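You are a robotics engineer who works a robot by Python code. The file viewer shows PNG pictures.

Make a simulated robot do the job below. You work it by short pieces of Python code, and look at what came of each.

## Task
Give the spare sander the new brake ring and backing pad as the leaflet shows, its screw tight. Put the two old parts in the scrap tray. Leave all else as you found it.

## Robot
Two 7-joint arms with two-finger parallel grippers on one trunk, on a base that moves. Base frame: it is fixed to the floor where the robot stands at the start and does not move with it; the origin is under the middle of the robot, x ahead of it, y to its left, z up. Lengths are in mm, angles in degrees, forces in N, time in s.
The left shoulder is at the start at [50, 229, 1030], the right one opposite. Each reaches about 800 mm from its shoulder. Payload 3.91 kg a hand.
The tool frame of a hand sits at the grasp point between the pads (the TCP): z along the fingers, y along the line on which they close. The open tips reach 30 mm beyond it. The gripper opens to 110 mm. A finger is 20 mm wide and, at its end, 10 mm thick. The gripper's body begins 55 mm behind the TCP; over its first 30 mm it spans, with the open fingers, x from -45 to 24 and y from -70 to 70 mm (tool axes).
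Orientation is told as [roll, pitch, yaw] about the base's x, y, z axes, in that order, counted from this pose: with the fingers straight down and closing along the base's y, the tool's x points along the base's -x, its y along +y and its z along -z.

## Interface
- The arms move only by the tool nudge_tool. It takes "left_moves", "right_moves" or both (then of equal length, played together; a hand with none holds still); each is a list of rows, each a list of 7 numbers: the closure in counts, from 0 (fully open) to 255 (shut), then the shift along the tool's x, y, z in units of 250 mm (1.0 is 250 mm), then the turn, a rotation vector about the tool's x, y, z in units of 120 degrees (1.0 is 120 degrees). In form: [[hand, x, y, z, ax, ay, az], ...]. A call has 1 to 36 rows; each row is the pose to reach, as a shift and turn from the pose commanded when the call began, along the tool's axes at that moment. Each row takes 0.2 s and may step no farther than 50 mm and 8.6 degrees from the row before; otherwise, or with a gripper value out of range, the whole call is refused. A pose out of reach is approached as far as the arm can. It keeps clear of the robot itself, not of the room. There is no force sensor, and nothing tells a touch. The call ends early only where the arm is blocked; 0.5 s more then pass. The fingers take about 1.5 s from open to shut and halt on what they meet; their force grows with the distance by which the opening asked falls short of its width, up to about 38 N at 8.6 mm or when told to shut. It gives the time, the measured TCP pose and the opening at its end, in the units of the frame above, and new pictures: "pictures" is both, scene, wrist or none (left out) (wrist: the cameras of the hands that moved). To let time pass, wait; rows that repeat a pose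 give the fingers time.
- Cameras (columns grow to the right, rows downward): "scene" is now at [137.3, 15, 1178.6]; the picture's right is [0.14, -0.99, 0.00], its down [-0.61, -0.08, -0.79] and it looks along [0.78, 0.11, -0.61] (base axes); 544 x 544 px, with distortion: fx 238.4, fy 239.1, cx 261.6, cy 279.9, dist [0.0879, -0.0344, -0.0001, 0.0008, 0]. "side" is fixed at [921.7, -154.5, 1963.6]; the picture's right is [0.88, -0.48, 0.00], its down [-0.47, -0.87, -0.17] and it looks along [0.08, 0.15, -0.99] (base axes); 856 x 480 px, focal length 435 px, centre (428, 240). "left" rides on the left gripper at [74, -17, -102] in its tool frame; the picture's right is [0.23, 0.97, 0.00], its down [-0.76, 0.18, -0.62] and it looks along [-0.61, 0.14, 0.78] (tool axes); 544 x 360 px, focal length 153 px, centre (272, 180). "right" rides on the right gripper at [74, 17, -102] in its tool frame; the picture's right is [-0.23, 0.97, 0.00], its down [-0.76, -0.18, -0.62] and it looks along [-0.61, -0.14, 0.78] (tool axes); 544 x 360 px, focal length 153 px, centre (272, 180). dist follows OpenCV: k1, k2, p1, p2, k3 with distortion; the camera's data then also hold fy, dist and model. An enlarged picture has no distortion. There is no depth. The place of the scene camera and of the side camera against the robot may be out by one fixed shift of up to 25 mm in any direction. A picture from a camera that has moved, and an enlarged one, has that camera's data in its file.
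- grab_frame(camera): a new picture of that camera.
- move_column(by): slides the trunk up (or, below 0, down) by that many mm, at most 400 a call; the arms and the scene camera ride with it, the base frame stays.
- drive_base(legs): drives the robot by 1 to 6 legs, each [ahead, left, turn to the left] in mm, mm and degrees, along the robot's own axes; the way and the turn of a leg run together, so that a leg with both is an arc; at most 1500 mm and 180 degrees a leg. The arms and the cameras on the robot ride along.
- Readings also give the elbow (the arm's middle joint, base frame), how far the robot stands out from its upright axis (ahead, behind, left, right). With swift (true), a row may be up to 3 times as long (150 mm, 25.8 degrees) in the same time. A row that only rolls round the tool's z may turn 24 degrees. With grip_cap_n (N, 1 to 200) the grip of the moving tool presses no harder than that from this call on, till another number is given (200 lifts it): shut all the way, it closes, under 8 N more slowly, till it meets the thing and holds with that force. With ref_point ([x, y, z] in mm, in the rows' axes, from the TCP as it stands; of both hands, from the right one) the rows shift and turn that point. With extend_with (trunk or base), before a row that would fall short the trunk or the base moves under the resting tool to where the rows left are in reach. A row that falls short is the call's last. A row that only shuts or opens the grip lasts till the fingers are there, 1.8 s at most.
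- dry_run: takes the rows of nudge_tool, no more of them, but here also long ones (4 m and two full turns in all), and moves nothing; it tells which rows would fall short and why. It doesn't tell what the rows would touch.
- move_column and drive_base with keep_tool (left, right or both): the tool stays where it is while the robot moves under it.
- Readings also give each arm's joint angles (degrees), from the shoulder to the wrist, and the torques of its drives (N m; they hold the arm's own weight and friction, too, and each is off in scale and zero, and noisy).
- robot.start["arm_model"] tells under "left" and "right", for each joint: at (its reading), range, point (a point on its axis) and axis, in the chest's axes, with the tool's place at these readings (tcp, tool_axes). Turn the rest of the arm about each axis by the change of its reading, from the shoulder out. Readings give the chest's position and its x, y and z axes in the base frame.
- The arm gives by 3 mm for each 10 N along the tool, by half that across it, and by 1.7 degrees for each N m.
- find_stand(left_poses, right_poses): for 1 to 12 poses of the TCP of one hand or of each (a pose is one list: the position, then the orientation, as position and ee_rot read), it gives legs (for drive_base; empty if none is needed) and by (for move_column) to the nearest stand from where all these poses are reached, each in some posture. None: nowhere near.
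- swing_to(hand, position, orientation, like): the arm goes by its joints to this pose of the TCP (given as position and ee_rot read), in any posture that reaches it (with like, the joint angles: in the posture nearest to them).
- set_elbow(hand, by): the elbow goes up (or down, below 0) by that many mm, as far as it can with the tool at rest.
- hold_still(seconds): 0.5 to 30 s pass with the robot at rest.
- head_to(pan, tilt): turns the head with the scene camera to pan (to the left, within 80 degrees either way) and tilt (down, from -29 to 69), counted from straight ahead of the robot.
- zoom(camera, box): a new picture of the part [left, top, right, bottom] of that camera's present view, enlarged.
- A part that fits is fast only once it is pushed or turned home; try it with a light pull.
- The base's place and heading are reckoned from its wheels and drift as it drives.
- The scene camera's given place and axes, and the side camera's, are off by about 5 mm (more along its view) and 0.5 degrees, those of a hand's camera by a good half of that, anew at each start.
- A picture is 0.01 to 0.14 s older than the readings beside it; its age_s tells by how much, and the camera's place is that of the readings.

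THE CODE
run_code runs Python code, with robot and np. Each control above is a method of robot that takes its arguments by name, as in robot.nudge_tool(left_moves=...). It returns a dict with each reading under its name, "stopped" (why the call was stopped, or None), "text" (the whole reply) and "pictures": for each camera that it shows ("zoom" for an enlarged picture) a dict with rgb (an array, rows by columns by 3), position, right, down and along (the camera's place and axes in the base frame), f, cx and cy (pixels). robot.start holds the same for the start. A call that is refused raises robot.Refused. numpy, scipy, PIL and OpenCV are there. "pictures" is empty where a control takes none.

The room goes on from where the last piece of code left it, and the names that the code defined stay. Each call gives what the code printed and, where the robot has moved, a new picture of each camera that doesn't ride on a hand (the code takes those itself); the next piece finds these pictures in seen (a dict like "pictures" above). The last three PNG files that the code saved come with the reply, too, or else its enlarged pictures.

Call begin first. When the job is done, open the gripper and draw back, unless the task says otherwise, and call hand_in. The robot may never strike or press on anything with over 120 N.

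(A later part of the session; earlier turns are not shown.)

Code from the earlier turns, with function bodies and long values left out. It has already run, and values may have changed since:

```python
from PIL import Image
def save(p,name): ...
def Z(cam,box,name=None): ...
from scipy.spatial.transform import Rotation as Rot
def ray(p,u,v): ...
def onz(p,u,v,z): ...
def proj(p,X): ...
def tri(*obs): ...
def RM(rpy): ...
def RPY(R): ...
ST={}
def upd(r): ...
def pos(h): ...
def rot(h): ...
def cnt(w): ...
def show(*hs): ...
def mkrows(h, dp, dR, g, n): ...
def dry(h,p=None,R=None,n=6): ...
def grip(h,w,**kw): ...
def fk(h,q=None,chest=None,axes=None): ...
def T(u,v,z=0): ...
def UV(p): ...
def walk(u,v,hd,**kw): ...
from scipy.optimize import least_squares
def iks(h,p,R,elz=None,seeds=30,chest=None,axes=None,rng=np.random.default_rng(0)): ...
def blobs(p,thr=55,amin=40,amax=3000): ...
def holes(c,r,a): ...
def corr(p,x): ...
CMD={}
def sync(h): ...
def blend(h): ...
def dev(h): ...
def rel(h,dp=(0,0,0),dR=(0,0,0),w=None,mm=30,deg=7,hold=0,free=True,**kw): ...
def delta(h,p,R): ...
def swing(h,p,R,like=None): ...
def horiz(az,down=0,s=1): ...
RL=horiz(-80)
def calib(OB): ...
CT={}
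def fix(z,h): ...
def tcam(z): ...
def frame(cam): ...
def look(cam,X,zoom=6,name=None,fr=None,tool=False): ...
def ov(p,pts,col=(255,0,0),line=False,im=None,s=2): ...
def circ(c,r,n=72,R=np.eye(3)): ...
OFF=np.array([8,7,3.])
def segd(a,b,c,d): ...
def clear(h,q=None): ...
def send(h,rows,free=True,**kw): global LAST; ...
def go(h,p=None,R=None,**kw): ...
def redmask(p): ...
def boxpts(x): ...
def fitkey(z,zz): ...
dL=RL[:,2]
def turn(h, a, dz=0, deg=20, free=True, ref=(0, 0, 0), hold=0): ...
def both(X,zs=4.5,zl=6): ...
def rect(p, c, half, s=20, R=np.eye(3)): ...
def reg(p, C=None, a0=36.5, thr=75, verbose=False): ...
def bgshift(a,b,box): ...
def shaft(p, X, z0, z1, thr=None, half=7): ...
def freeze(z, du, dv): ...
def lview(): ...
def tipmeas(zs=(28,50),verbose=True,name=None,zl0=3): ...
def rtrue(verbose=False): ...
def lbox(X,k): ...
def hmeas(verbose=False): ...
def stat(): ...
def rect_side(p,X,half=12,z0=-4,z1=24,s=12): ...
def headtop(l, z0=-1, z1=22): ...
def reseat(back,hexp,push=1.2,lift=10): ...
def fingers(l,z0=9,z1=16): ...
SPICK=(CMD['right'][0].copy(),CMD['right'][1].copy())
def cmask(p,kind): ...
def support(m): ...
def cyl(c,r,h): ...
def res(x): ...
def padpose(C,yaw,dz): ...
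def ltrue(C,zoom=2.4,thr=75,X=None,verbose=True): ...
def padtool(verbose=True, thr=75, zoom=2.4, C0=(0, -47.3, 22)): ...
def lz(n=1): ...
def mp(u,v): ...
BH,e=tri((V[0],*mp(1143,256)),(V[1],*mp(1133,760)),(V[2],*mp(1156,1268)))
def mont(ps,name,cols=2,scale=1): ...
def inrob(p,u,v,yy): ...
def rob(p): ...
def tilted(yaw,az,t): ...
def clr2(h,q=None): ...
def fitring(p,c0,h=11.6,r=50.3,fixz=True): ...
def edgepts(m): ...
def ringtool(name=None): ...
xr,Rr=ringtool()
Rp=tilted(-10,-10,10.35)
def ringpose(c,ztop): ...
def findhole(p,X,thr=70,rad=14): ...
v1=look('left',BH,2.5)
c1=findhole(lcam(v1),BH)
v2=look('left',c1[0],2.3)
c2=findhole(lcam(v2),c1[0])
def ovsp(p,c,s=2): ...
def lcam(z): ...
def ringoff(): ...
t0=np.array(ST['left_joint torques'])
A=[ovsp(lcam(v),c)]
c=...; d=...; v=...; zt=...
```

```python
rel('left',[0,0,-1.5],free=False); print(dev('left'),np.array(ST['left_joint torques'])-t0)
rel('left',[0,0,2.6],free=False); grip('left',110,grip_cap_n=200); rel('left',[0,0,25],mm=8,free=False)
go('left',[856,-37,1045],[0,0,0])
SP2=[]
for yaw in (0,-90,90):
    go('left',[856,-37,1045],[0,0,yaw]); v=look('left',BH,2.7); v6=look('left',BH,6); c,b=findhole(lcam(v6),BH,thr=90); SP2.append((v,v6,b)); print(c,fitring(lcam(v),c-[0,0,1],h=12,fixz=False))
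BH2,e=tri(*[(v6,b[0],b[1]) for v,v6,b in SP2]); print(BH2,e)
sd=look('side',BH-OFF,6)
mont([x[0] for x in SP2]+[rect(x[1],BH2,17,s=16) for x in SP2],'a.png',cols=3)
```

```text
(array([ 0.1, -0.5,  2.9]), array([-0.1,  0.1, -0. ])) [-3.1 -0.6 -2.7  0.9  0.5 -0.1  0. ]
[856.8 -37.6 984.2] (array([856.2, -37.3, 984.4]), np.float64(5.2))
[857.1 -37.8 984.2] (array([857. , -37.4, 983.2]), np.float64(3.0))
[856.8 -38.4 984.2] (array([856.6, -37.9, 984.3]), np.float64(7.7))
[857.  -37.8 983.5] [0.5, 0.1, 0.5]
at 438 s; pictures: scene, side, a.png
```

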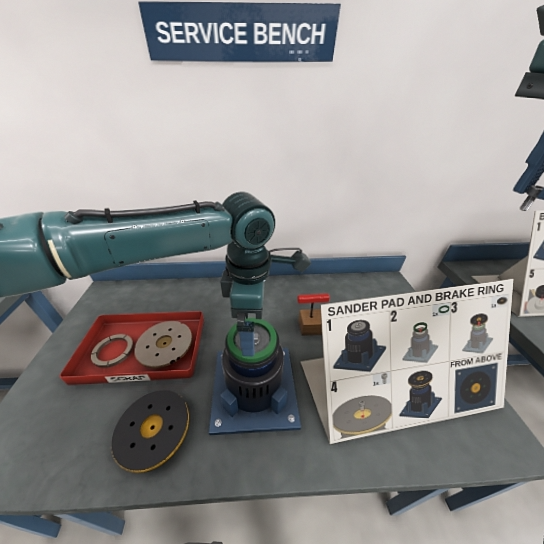

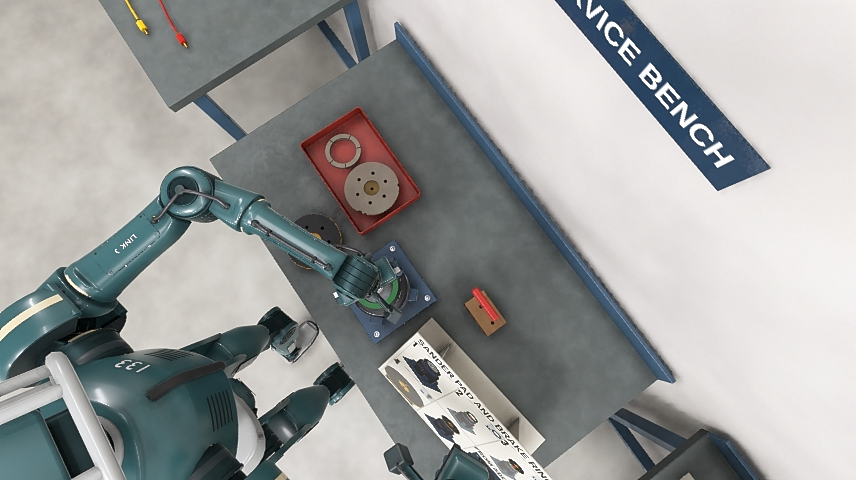

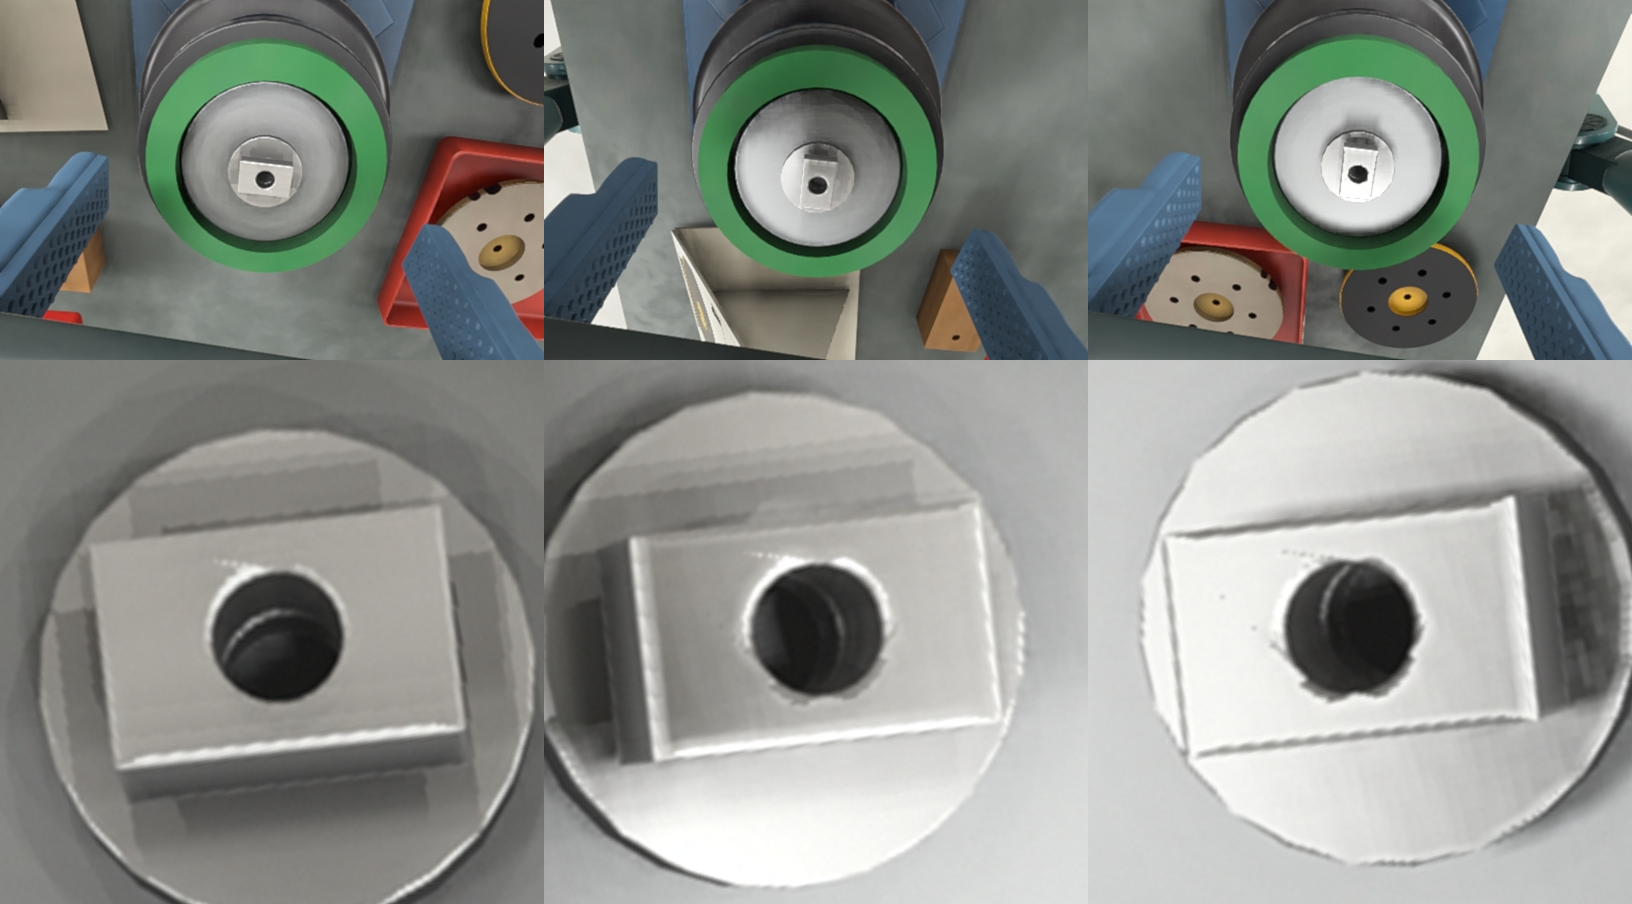

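```python
BH=np.array([856.9,-37.8,984.0]); BANG=96.6
go('left',[850,0,1080],[0,0,0],w=63); NP=np.array([752.3,171.6,807.7])
p,R=padpose(NP,0,50); go('left',[p[0],p[1],1060],R); go('left',p,R); show('left')
sh,q=ltrue(NP,thr=42); NP=NP-sh; print(NP,q['ang'])
p,R=padpose(NP,0,8); go('left',p,R,mm=10); x,z=padtool(thr=42,C0=(0,-47.3,38)); save(z,'a.png')
```

```text
left [750.8 218.9 885. ] [0.  0.1 0. ] w 63.0 q [  76.1   44.8 -103.1  103.6   74.3  -70.5   44.3] el [ 535.8  397.9 1179.7]
reg 6 [-1.2 -1.1 -0.1 27.4] 0.36
[753.5 172.7 807.8] 27.434735779513193
pad in tool 6 [0.92, -47.3, 38.52, -0.13, 0.09, -27.49] rms 0.34
at 447 s; pictures: scene, side, a.png
```

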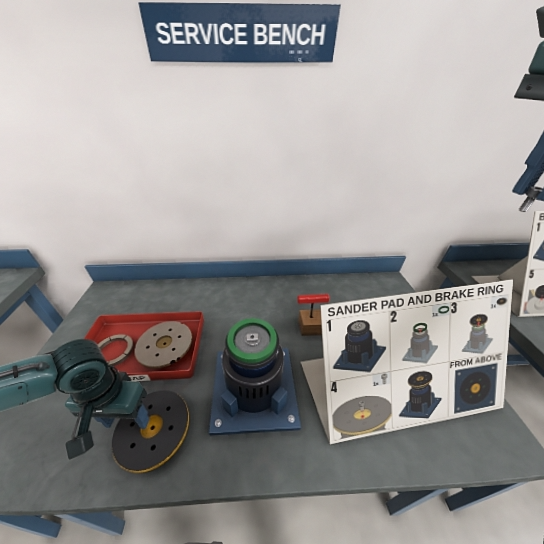

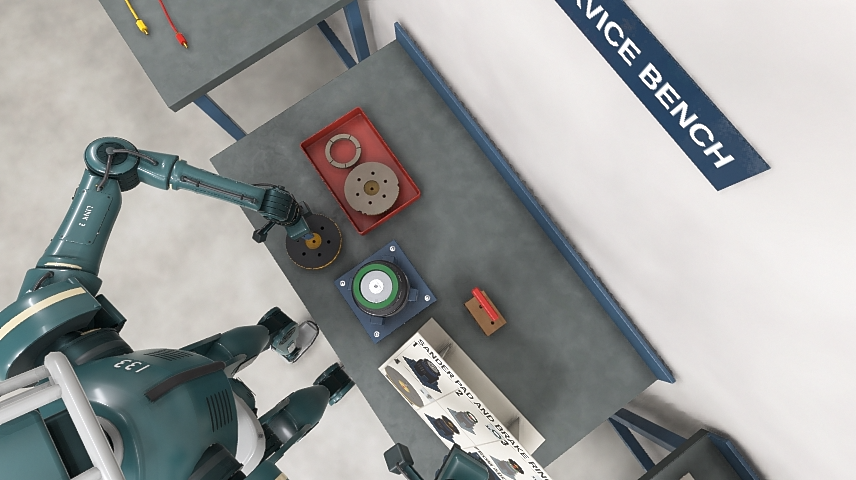

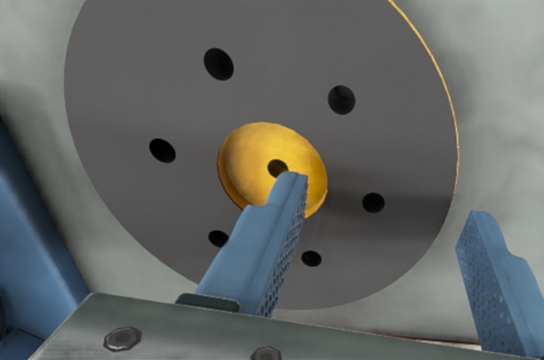

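```python
rel('left',[-0.6,0,-10],mm=3,free=False); x,z=padtool(thr=42,C0=(0,-47.3,28.5))
rel('left',[0,0,-(x[2]-21.5)],mm=2,free=False); print(dev('left')); x,z=padtool(thr=42)
print(grip('left',0)); x,z1=padtool(thr=42)
rel('left',[0,0,10],mm=3,free=False); rel('left',[0,0,60]); xp,z2=padtool(thr=42); print(ST['left_gripper_width'])
rel('left',[0,0,200]); 
Rv=horiz(-110,down=15); pv=np.array([770,230,1130.]); dry('left',pv,Rv,n=20)
for q in iks('left',pv,Rv,1150,seeds=12): print(q,fk('left',q)[0][3])
mont([z1,z2],'a.png')
```

```text
pad in tool 6 [1.0, -47.64, 29.43, -0.16, 0.16, -27.44] rms 0.4
(array([-0.2, -0.5, -0.6]), array([ 0., -0., -0.]))
pad in tool 6 [0.96, -47.93, 20.39, -0.12, 0.07, -27.43] rms 0.38
54.7
pad in tool 6 [1.06, -47.09, 20.21, -0.3, -0.03, -27.72] rms 0.41
pad in tool 5 [0.71, -47.26, 20.55, -0.22, 0.17, -27.75] rms 0.55
54.7
every row is in reach
[  64.    42.6  -56.3   69.7  143.4 -109.5    2.3] [ 533.7  392.9 1150. ]
[ 78.6  46.4 -83.   69.7 -23.4 103.7 172. ] [ 533.   407.  1202.4]
[  57.4   38.2  -42.2   69.7  -44.2  113.9 -172. ] [ 538.7  377.5 1121.6]
at 454 s; pictures: scene, side, a.png
```

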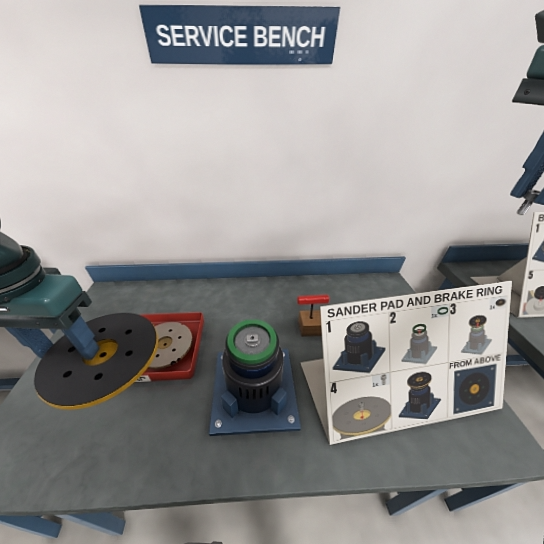

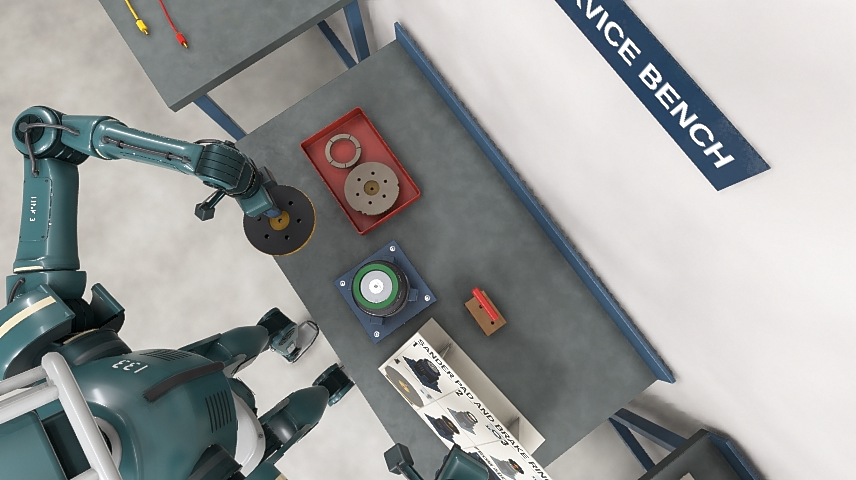

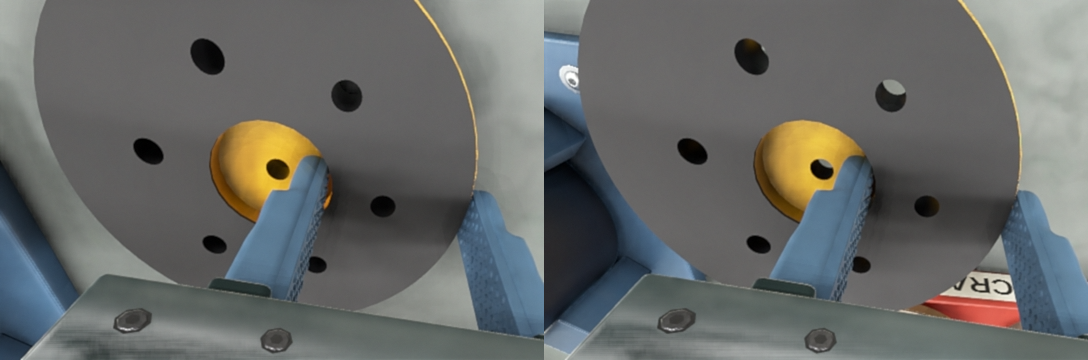

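```python
def padfit(z,thr=42,C0=(0,-47.3,21),drop=None):
    t=tcam(z); b=blobs(z,thr,150); C0=np.array(C0,float)
    W=np.array([onz(t,u,v,C0[2]) for u,v,a in b]); k=np.abs(np.linalg.norm(W[:,:2]-C0[:2],axis=1)-42)<6
    if drop is not None: k&=np.linalg.norm(b[:,:2]-drop,axis=1)>15
    b=b[k];W=W[k]
    ang=np.degrees(np.arctan2(W[:,1]-C0[1],W[:,0]-C0[0])); a=np.degrees(np.angle(np.exp(1j*np.radians(ang*6)).sum()))/6; idx=np.round((ang-a)/60).astype(int)%6
    f=lambda x:(proj(t,x[:3]+Rot.from_euler('xyz',[x[3],x[4],0],degrees=True).apply(holes([0,0,0],42,x[5])[idx]))-b[:,:2]).ravel()
    o=least_squares(f,np.r_[C0,0,0,a]); print(len(b),o.x.round(2).tolist(),round(float(np.sqrt(np.mean(o.fun**2))),2)); return o.x
xp=padfit(z1,drop=[317,264])
go('left',pv,Rv,deg=5); show('left')
upd(robot.head_to(pan=25,tilt=28))
Cu=CMD['left'][0]+CMD['left'][1]@(xp[:3]+[0,0,22]); u1=look('scene',Cu,3.6,'a.png'); u2=look('scene',Cu,6,'b.png')
```

```text
5 [1.03, -47.13, 20.26, -0.3, -0.1, -27.69] 0.06
left [ 771.7  231.  1129.1] [-74.7   0.  -20. ] w 54.7 q [  73.    45.3  -73.3   69.1  151.5 -105.6   -4.6] el [ 535.9  399.5 1185.7]
at 459 s; pictures: scene, side, a.png, b.png
```

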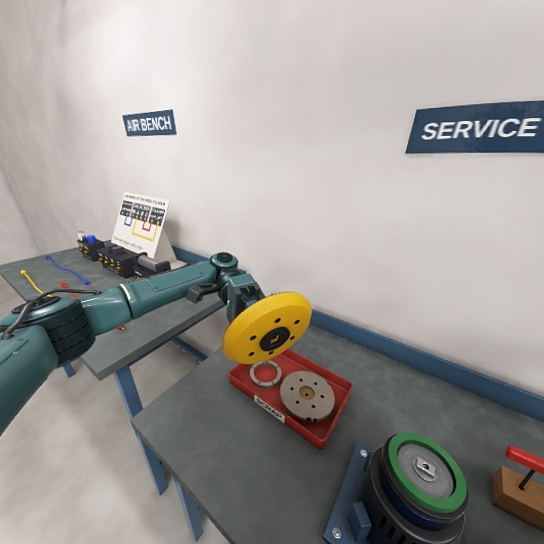

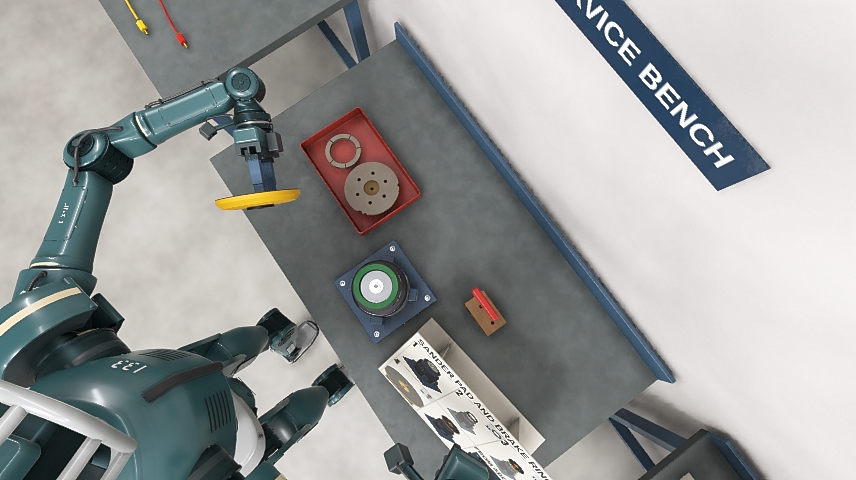

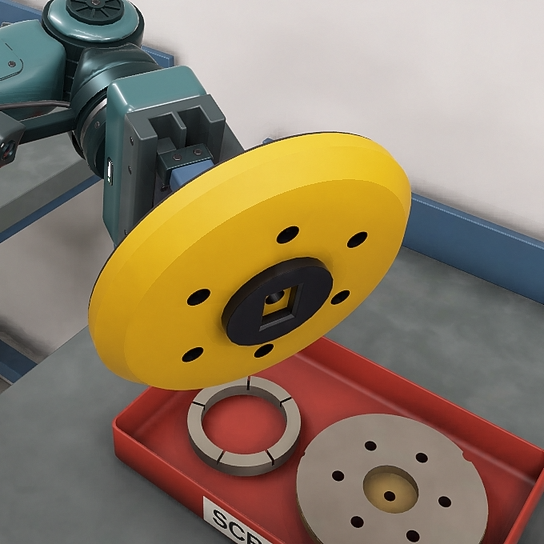

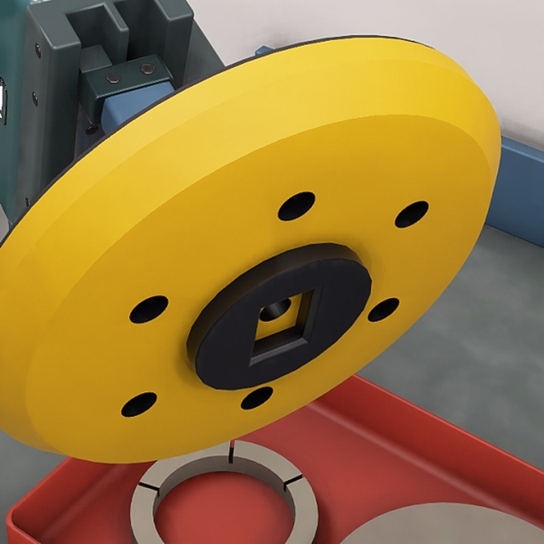

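```python
Rt=CMD['left'][1]; pt=CMD['left'][0]
ut=dict(u2); ut['position']=Rt.T@(u2['position']+[13.5,7,-2]-pt)
for k in('right','down','along'): ut[k]=Rt.T@u2[k]
b=np.array([[296,206],[412,214],[384,309],[257,397],[139,404],[149,309]],float)
bb=blobs(u2,70,200); b=np.array([bb[np.argmin(np.linalg.norm(bb[:,:2]-x,axis=1)),:2] if np.linalg.norm(bb[:,:2]-x,axis=1).min()<4 else x for x in b])
Cb=xp[:3]+[0,0,20]; W=np.array([onz(ut,u,v,Cb[2]) for u,v in b]); c=W.mean(0); ang=np.degrees(np.arctan2(W[:,1]-c[1],W[:,0]-c[0])); print(c,ang)
idx=np.round((ang-xp[5])/60).astype(int)%6
def cam2(x):
    q=dict(ut); dR=Rot.from_rotvec(x[3:]).as_matrix(); q['position']=ut['position']+x[:3]
    for k in('right','down','along'): q[k]=dR@ut[k]
    return q
o=least_squares(lambda x:np.r_[(proj(cam2(x),holes(Cb,42,xp[5])[idx])-b).ravel(),x[:3]/30,x[3:]*20],np.zeros(6)); print(o.x.round(3).tolist(),o.cost); uq=cam2(o.x)
for zz in (25.5,26.5):
    W=np.array([onz(uq,u,v,xp[2]+zz) for u,v in [(260,308),(324,286),(310,344),(249,367)]]); E=np.roll(W,-1,0)-W; print(W.mean(0)-xp[:3],np.linalg.norm(E,axis=1),np.degrees(np.arctan2(E[:,1],E[:,0])))
im=rect(uq,xp[:3]+[0,0,26],50,s=9); im=np.clip(255*(im/255.)**0.6,0,255); mont([im],'a.png')
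```

```text
[ -6.1 -39.6  40.3] [ -87.7 -147.9  152.3   92.1   32.3  -27.7]
[2.691, 1.768, -5.664, 0.001, -0.0, 0.0] 0.09889155817865108
[-0.2  0.3 25.5] [18.  25.8 17.8 26.3] [179.6  92.2   1.1 -87.5]
[ 0.7 -1.6 26.5] [17.9 25.6 17.7 26.1] [179.6  92.2   1.1 -87.5]
at 459 s; pictures: a.png
```

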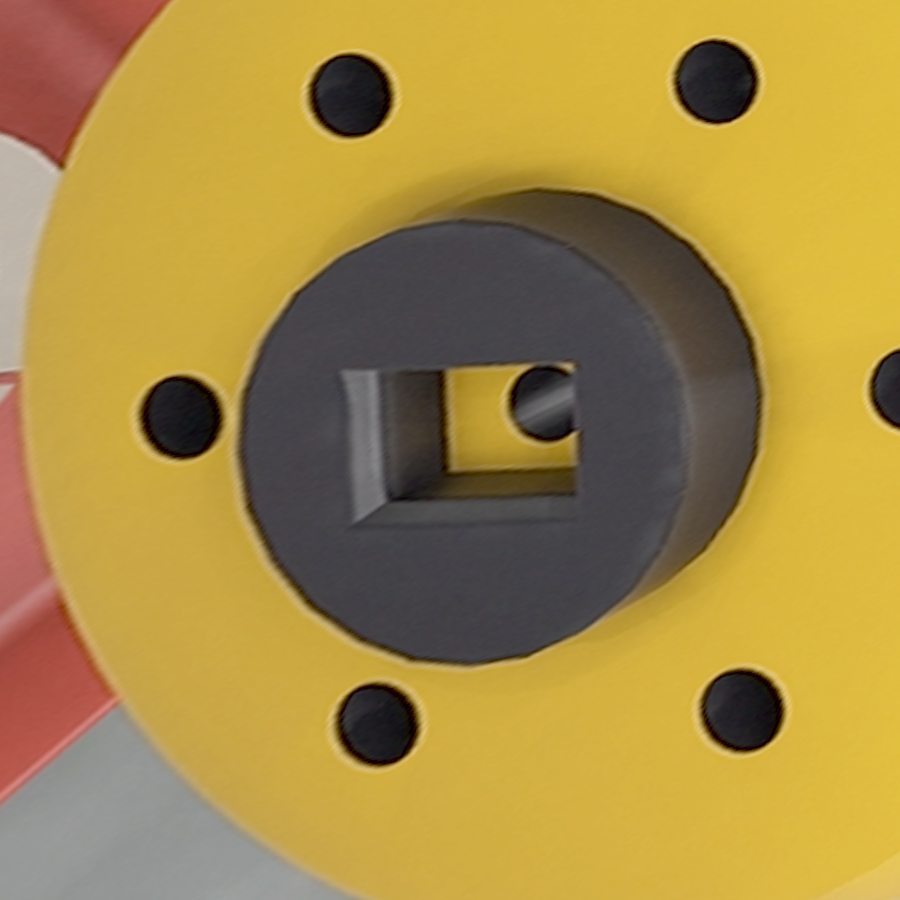

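```python
upd(robot.head_to(pan=-12,tilt=42))
go('left',[760,210,1090],[0,0,8.9],deg=5); z3=look('left',(0,-47.3,22),2.4,tool=True); x3=padfit(z3,drop=[317,264])
print(np.abs(np.asarray(z3['rgb'],float)-np.asarray(z1['rgb'],float))[100:220,200:330].mean(), bgshift(z1,z3,(190,110,300,230)))
Rin=Rot.from_euler('xy',xp[3:5],degrees=True).as_matrix(); Rpad=RM([0,0,8.9])@Rin.T
def padat(c,ztop): return np.r_[c[:2],ztop]-Rpad@xp[:3]
go('left',padat(BH+[-30,130,0],1040),Rpad)
sref=look('scene',BH-[0,0,60],2.8); s6=look('scene',BH,6)
lv=look('left',BH,4)
mont([z3,lv,sref,s6],'a.png')
```

```text
3 [0.82, -47.17, 20.59, -0.01, 0.05, -27.64] 0.0
9.797200854700854 [-0.1 -0.1]
at 465 s; pictures: scene, side, a.png
```

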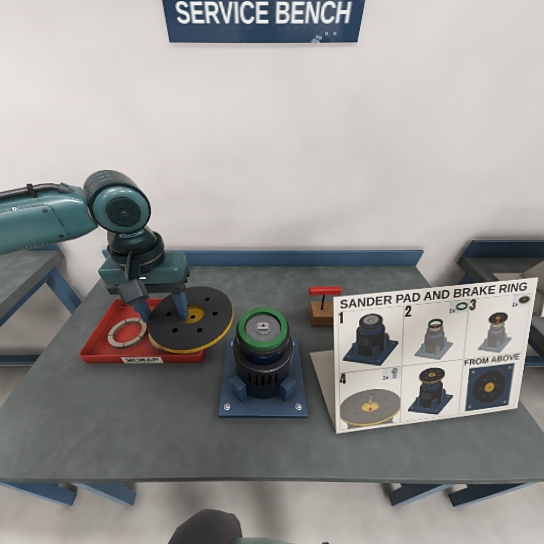

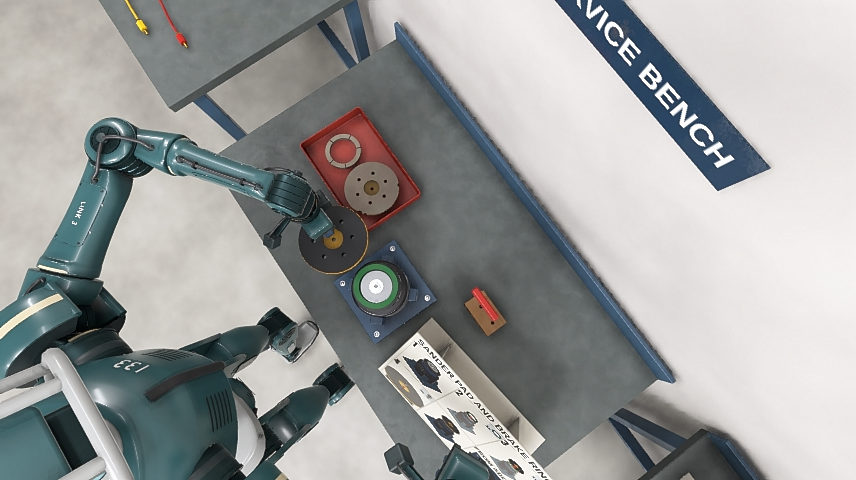

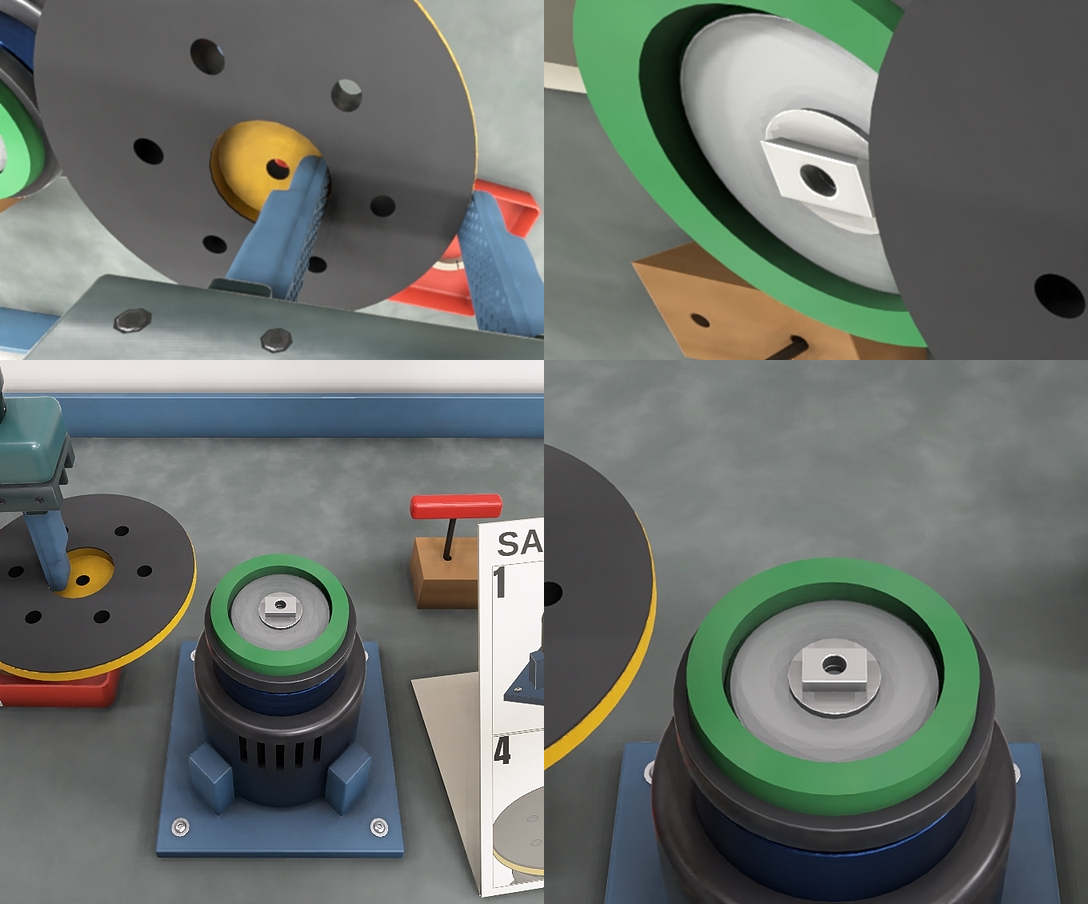

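```python
def boxof(z,W=544,H=544,f0=238.4,cx0=261.6,cy0=279.9): return None
SB=proj(frame('scene'),BH+[0,0,-12])[0]; SBOX=[float(SB[0]-62),float(SB[1]-62),float(SB[0]+62),float(SB[1]+62)]
SR=Z('scene',SBOX); c,b=findhole(SR,BH-[13.5,7,-2],thr=110); print(c,b); SR['position']=SR['position']+(BH-c)
def sview(box=(190,440,360,540)):
    z=Z('scene',SBOX); sh=bgshift(SR,z,box)+[z['cx']-SR['cx'],z['cy']-SR['cy']]; q=dict(SR); q['rgb']=z['rgb']; q['cx']=SR['cx']+sh[0]; q['cy']=SR['cy']+sh[1]; q['sh']=sh; return q
go('left',padat(BH,1040),Rpad); go('left',padat(BH,1016),Rpad,mm=6); print(dev('left'))
def padscene(zt,thr=45):
    q=sview(); b=blobs(q,thr,100); W=np.array([onz(q,u,v,zt) for u,v,a in b]); k=np.abs(np.linalg.norm(W[:,:2]-BH[:2],axis=1)-42)<5; W=W[k]; b=b[k]
    ang=np.degrees(np.arctan2(W[:,1]-BH[1],W[:,0]-BH[0])); idx=np.round((ang-36.6)/60).astype(int)%6
    o=least_squares(lambda x:(proj(q,holes([x[0],x[1],zt],42,x[2])[idx])-b[:,:2]).ravel(),[BH[0],BH[1],36.6],loss='soft_l1',f_scale=0.3)
    print('scene shift',q['sh'],'pad',len(b),(o.x-np.r_[BH[:2],36.6]).round(2).tolist(),round(float(np.sqrt(np.mean(o.fun**2))),2)); return o.x-np.r_[BH[:2],36.6],q
e,q=padscene(1016); mont([SR,ov(q,circ(np.r_[BH[:2],1016],75),line=True,s=1)],'a.png',scale=1.5)
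```

```text
[843.  -45.7 986. ] [285.2 281.7 182. ]
(array([-1.4, -1.2, -0.7]), array([-0.1,  0.1, -0.1]))
scene shift [ 0.1 -6.9] pad 5 [0.0, -0.7, -0.04] 0.63
at 468 s; pictures: scene, side, a.png
```

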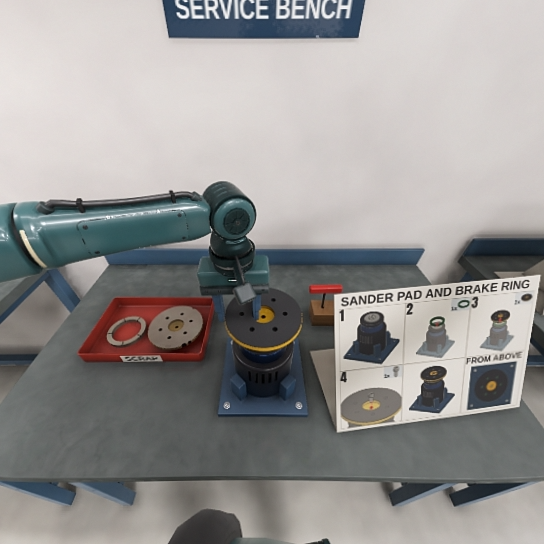

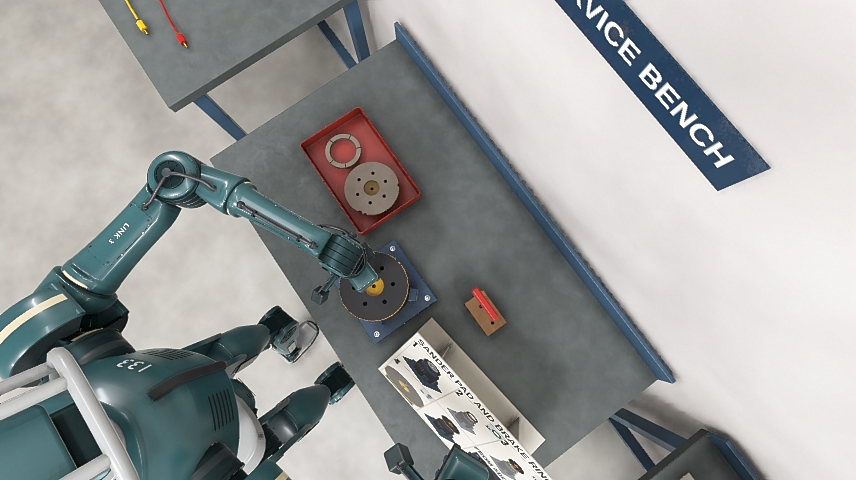

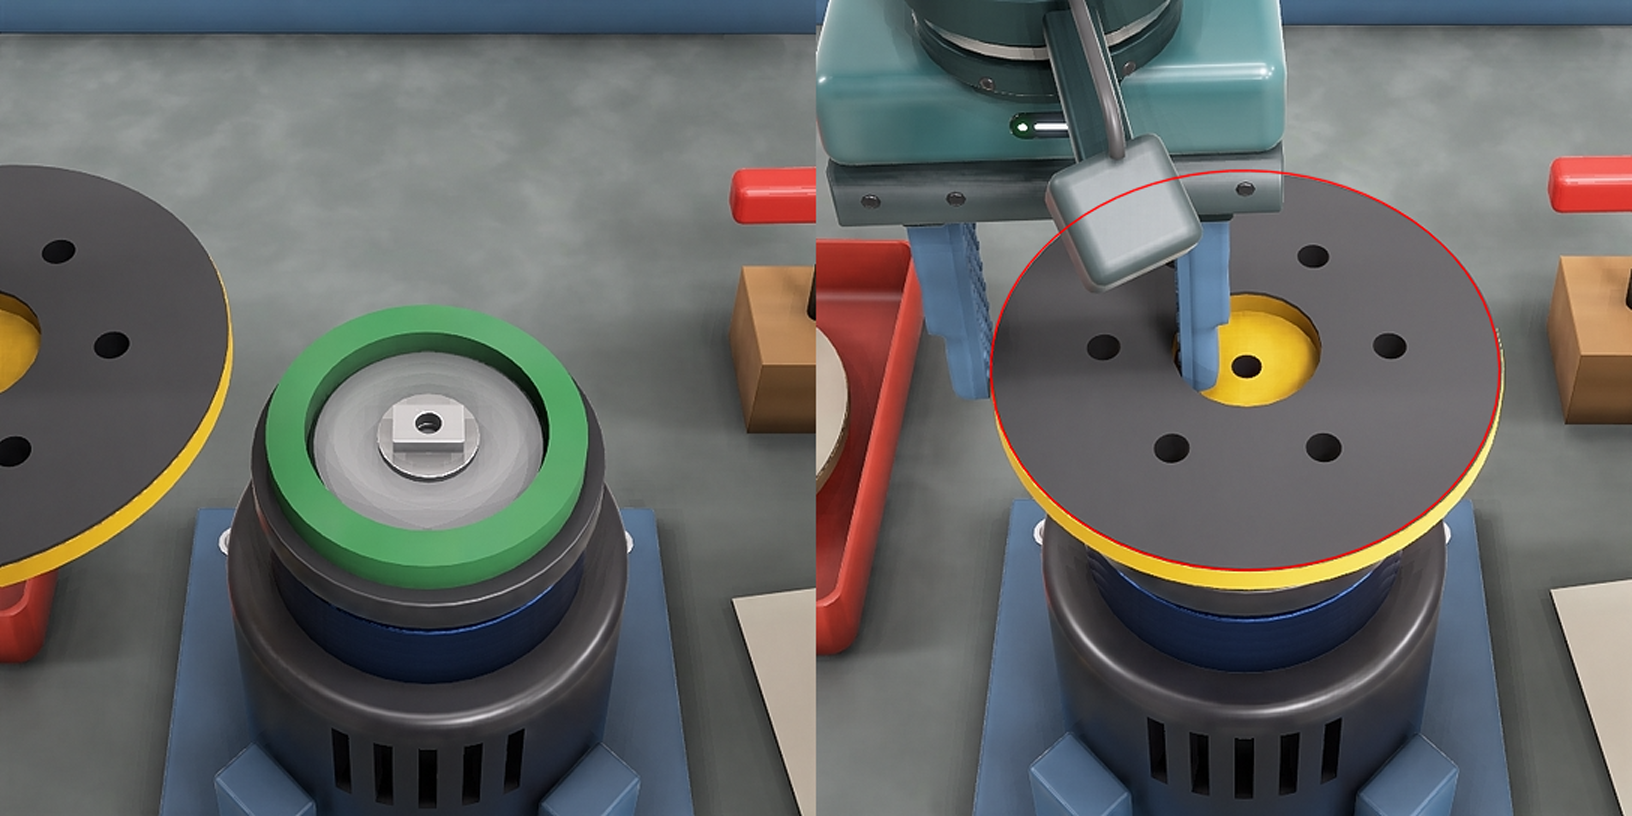

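```python
rel('left',[0,0.5,-4],mm=2,free=False); t0=np.array(ST['left_joint torques'])
def zt(): return (CMD['left'][0]+CMD['left'][1]@xp[:3])[2]
e,q=padscene(zt())
for i in range(6):
    rel('left',[0,0,-2],mm=1,free=False); dt=np.array(ST['left_joint torques'])-t0; print('top cmd',zt().round(1),dev('left'),dt); e,q=padscene(zt())
    if dt[0]<-2.5 or zt()<1002.5: break
z4=look('left',(0,-47.3,22),2.4,tool=True); print(bgshift(z1,z4,(190,110,300,230)))
mont([q,z4],'a.png',scale=1.5)
```

```text
scene shift [ 0.1 -7. ] pad 5 [2.62, 0.1, 0.02] 0.8
top cmd 1009.9 (array([1.9, 0.7, 1.1]), array([-0.1,  0.1, -0.1])) [ 0.  -0.1 -0.   0.2 -0.1  0.   0. ]
scene shift [ 0.2 -7.1] pad 5 [2.87, 0.27, 0.01] 0.84
top cmd 1007.9 (array([0.3, 0.1, 1. ]), array([-0.1, -0. , -0.1])) [-0.1  0.3 -0.2  0.5  0.1 -0.1  0. ]
scene shift [ 0.1 -6.8] pad 5 [2.04, 0.04, 0.15] 0.83
top cmd 1005.9 (array([-0.7, -0.4, -0.4]), array([ 0. ,  0.1, -0.1])) [-0.2 -0.5  0.2  0.1  0.1 -0.   0. ]
scene shift [ 0.3 -6.8] pad 5 [1.74, -0.41, 0.41] 0.73
top cmd 1003.9 (array([0.4, 0.1, 1.4]), array([-0.1, -0. , -0.2])) [0.1 0.4 0.1 0.4 0.1 0.  0. ]
scene shift [ 0.1 -7. ] pad 5 [1.89, -0.43, 0.28] 0.75
top cmd 1001.9 (array([0.3, 0.2, 3.3]), array([-0.2, -0. , -0.2])) [-1.4  0.3 -0.9  0.6 -0.1  0.   0.1]
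scene shift [ 0.2 -7.2] pad 5 [3.36, -0.31, 0.33] 1.01
[-0.1  0.7]
at 472 s; pictures: scene, side, a.png
```

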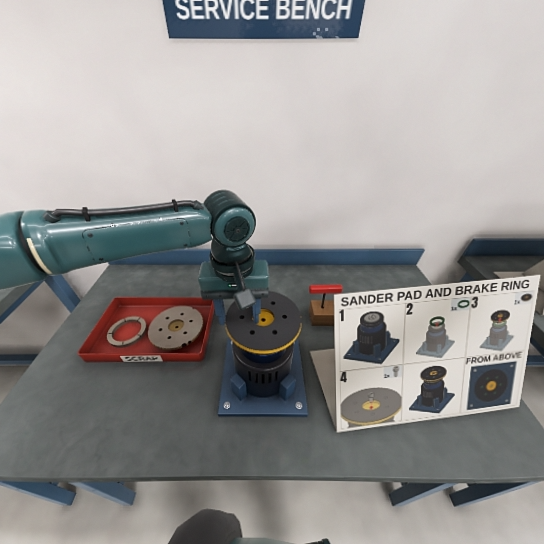

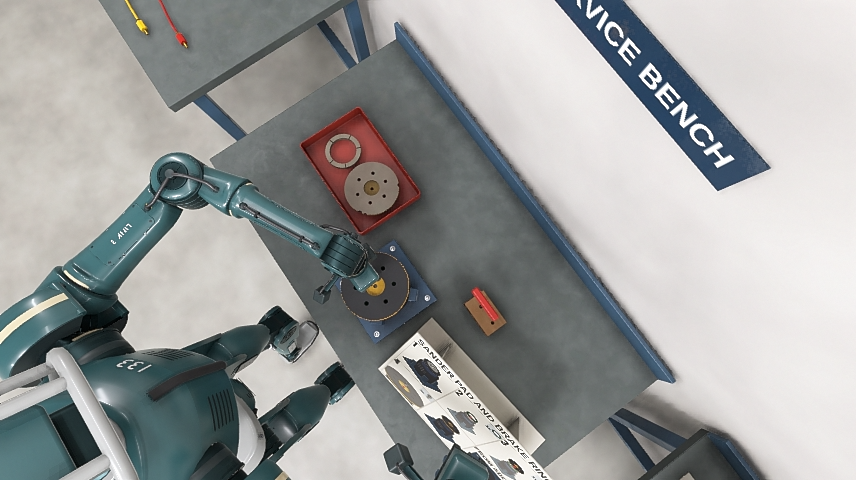

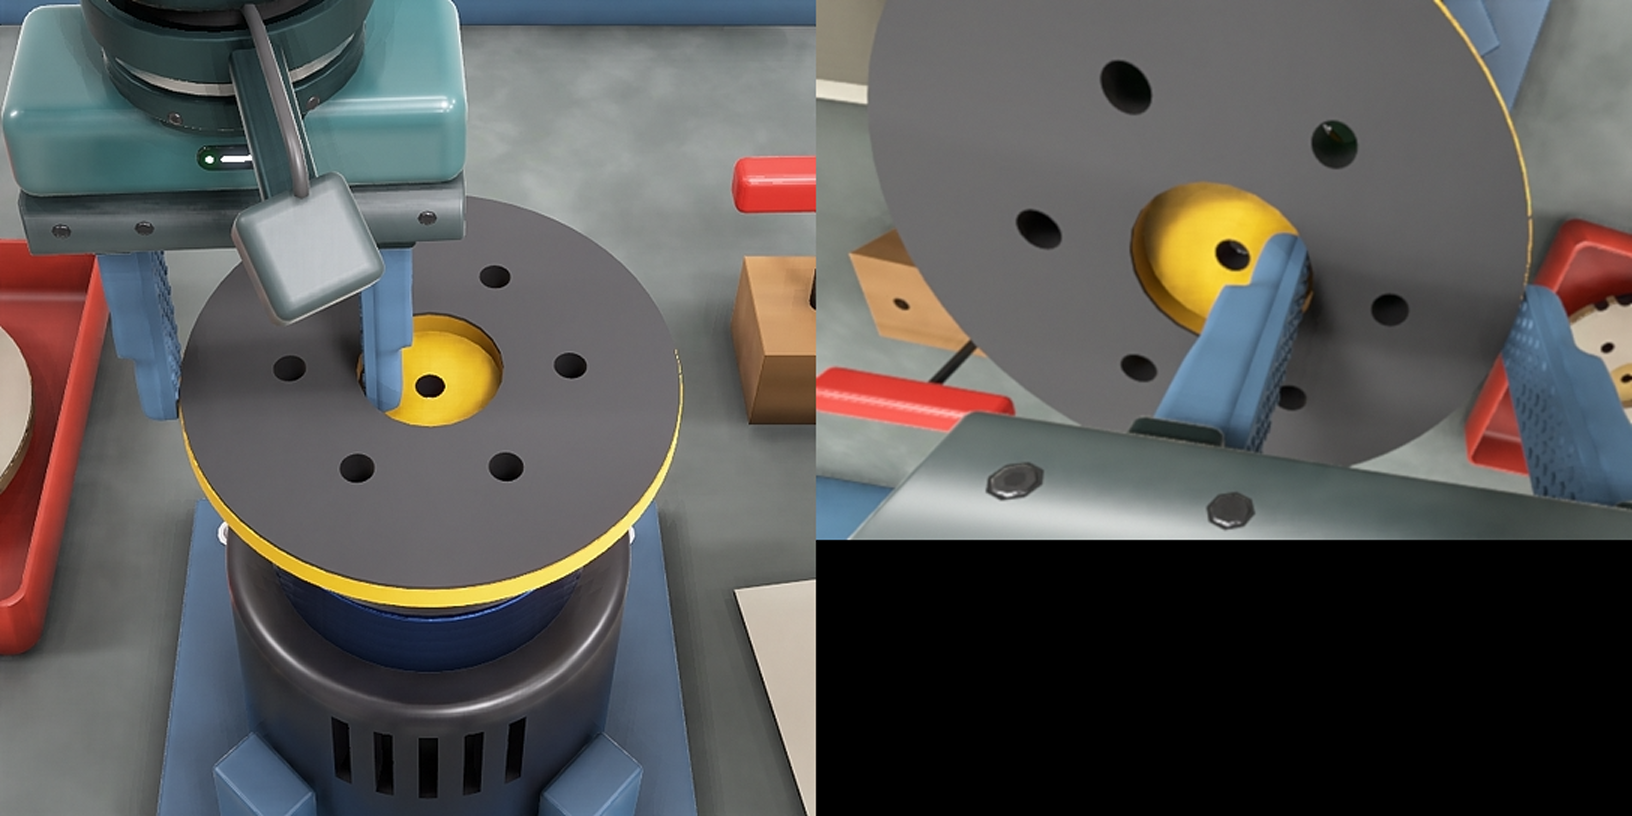

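```python
rel('left',[0,0,-1.5],free=False); print(dev('left'),np.array(ST['left_joint torques'])-t0); e,q=padscene(1004)
rel('left',[0,0,3.6],free=False); grip('left',63); rel('left',[0,0,20],mm=5,free=False)
PCn=np.r_[BH[:2],1003.6]
p,R=padpose(PCn,8.9,45); go('left',p,R); sh,q=ltrue(PCn,thr=42); print(PCn-sh,q['ang'])
go('left',[780,150,1100],[0,0,0],w=30)
pL0=PCn-dL*150+[0,0,-7]; go('left',pL0+[0,30,30],RL); go('left',pL0,RL); show('left')
zl2=look('left',PCn+[0,0,-15],3); im=None
for r_,dz,col in [(75,0,(255,0,0)),(65.5,-19.6,(0,255,255)),(56,-32.6,(255,0,255))]: im=ov(zl2,circ(PCn+[0,0,dz],r_),col,True,im)
Image.fromarray(im).save('a.png')
go('left',pL0+[0,0,-30],RL); zl3=look('left',PCn+[0,0,-20],3.2); mont([zl3],'b.png',scale=2)
```

```text
(array([0.3, 0.3, 4.7]), array([-0.4, -0.2, -0.2])) [-3.2 -0.  -2.   0.6 -0.1  0.1 -0. ]
scene shift [ 0.2 -7.5] pad 5 [1.59, -0.32, 0.39] 0.68
reg 6 [  0.6   0.6  -0.8 -23.2] 0.29
[ 856.3  -38.4 1004.4] 36.781290001798894
left [829.  107.3 998.1] [-90.1   0.   10. ] w 30.4 q [ 39.3  34.7 -52.6  77.8 143.3 -67.1  -6.2] el [ 501.1  350.  1040.1]
at 482 s; pictures: scene, side, a.png, b.png
```

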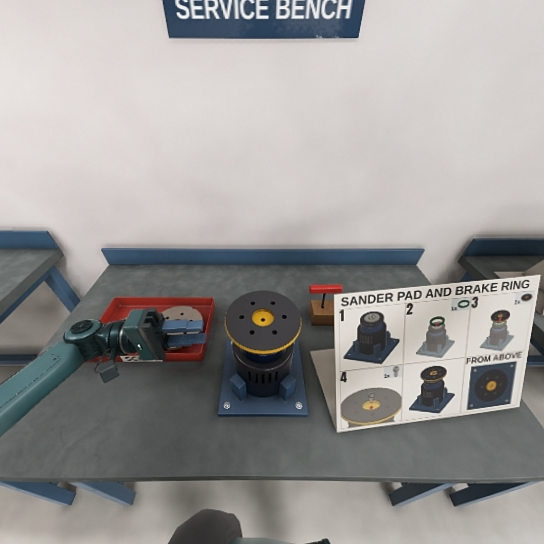

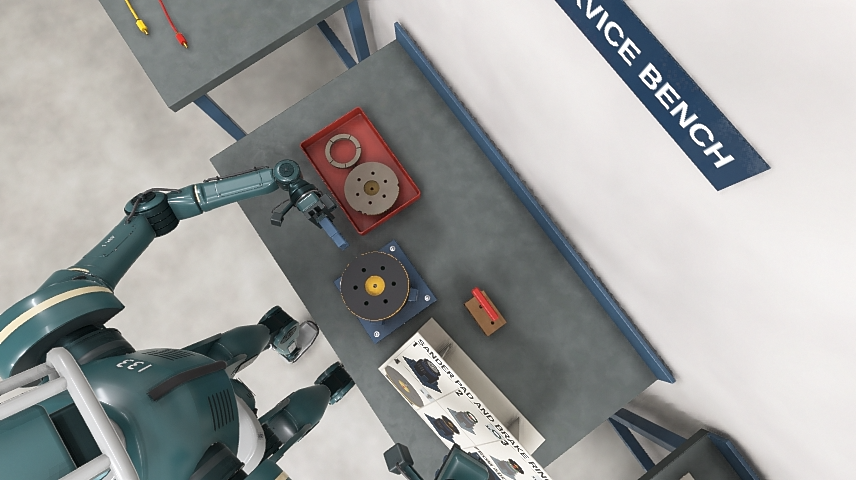

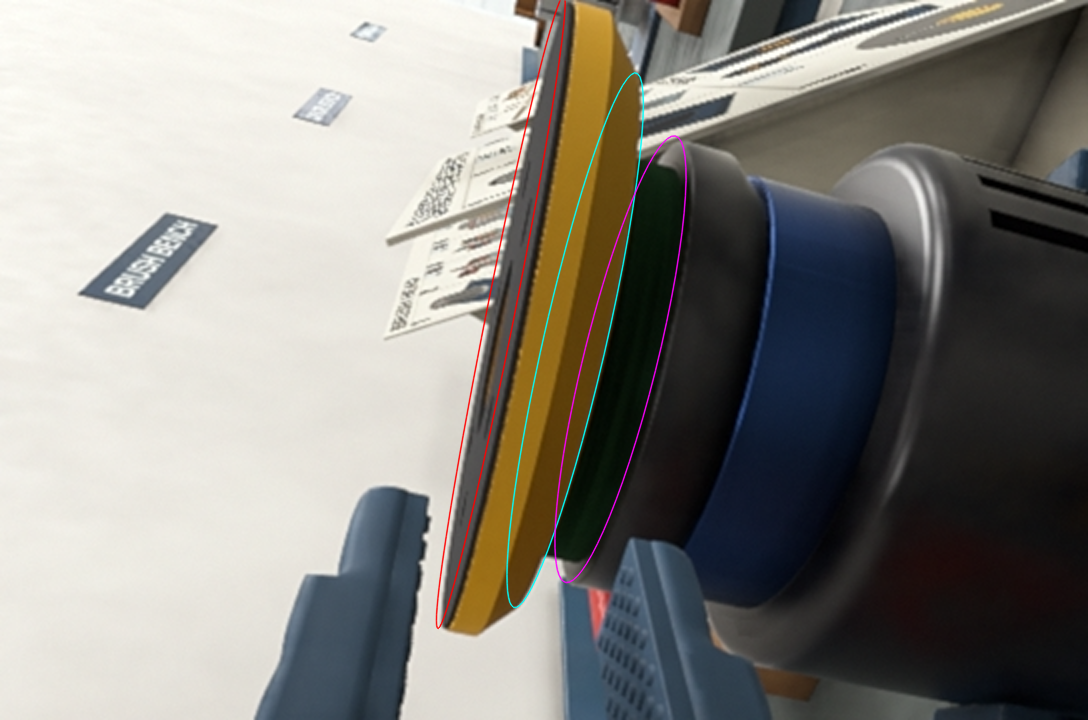

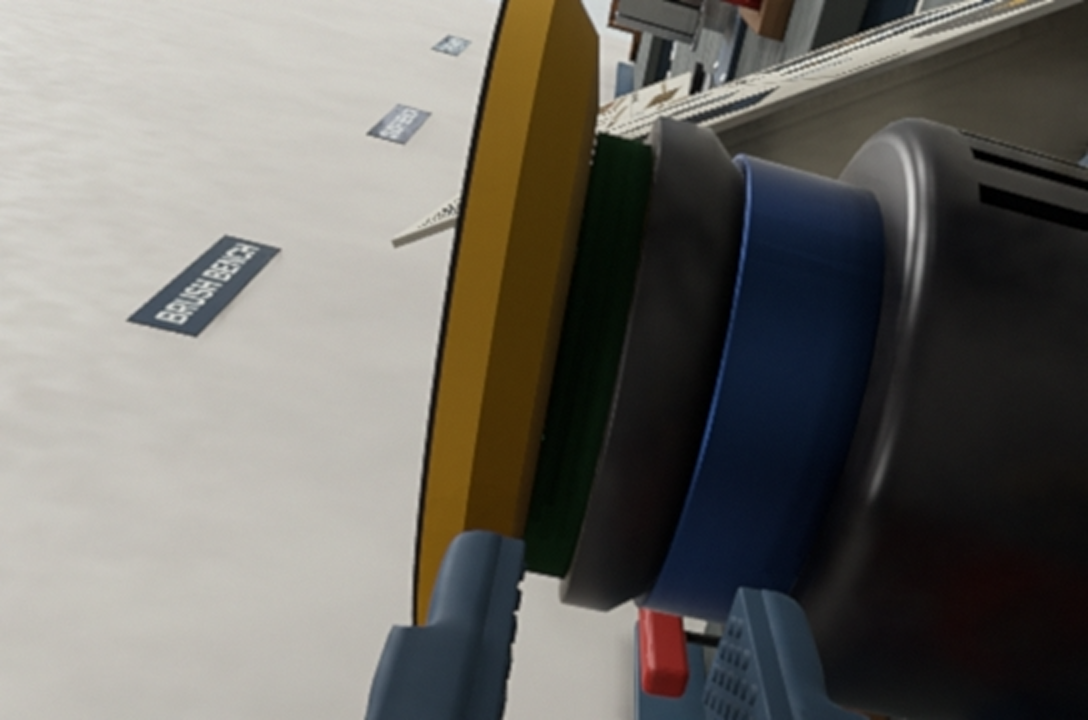

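```python
PC=np.array([856.6,-38.1,1003.6]); print(SPICK[0])
go('left',pL0,RL); go('left',PC-dL*118+[0,0,-9.5],RL); go('left',PC-dL*91+[0,0,-9.5],RL,mm=8)
show('right')
go('right',[900,-250,1230],[0,0,-59]); go('right',[PC[0],PC[1],1140],[0,0,-59]); go('right',[PC[0],PC[1],1062],[0,0,-59],mm=15); show('right')
la=look('left',PC+[0,0,12],6); im=ov(la,circ(PC,22),line=True,s=3); im=ov(la,np.r_[holes(PC,42,36.8),[PC]],im=im,s=3); Image.fromarray(im).save('a.png')
z=look('right',[0,0,58],2.5,tool=True); save(z,'b.png')
```

```text
[ 856.8  -35.4 1028.2]
right [ 846.9 -356.7 1305. ] [  0.1   0.  -59.6] w 11.6 q [ 166.2   67.6 -131.8  102.7  -58.7  114.5  -70.2] el [ 660.7 -551.2 1360.1]
right [ 855.8  -37.1 1061.9] [  0.1   0.1 -58.8] w 11.6 q [ 117.5   22.6 -121.5  101.2  -67.2   67.   -35.9] el [ 811.9 -315.7 1362.5]
at 490 s; pictures: scene, side, a.png, b.png
```

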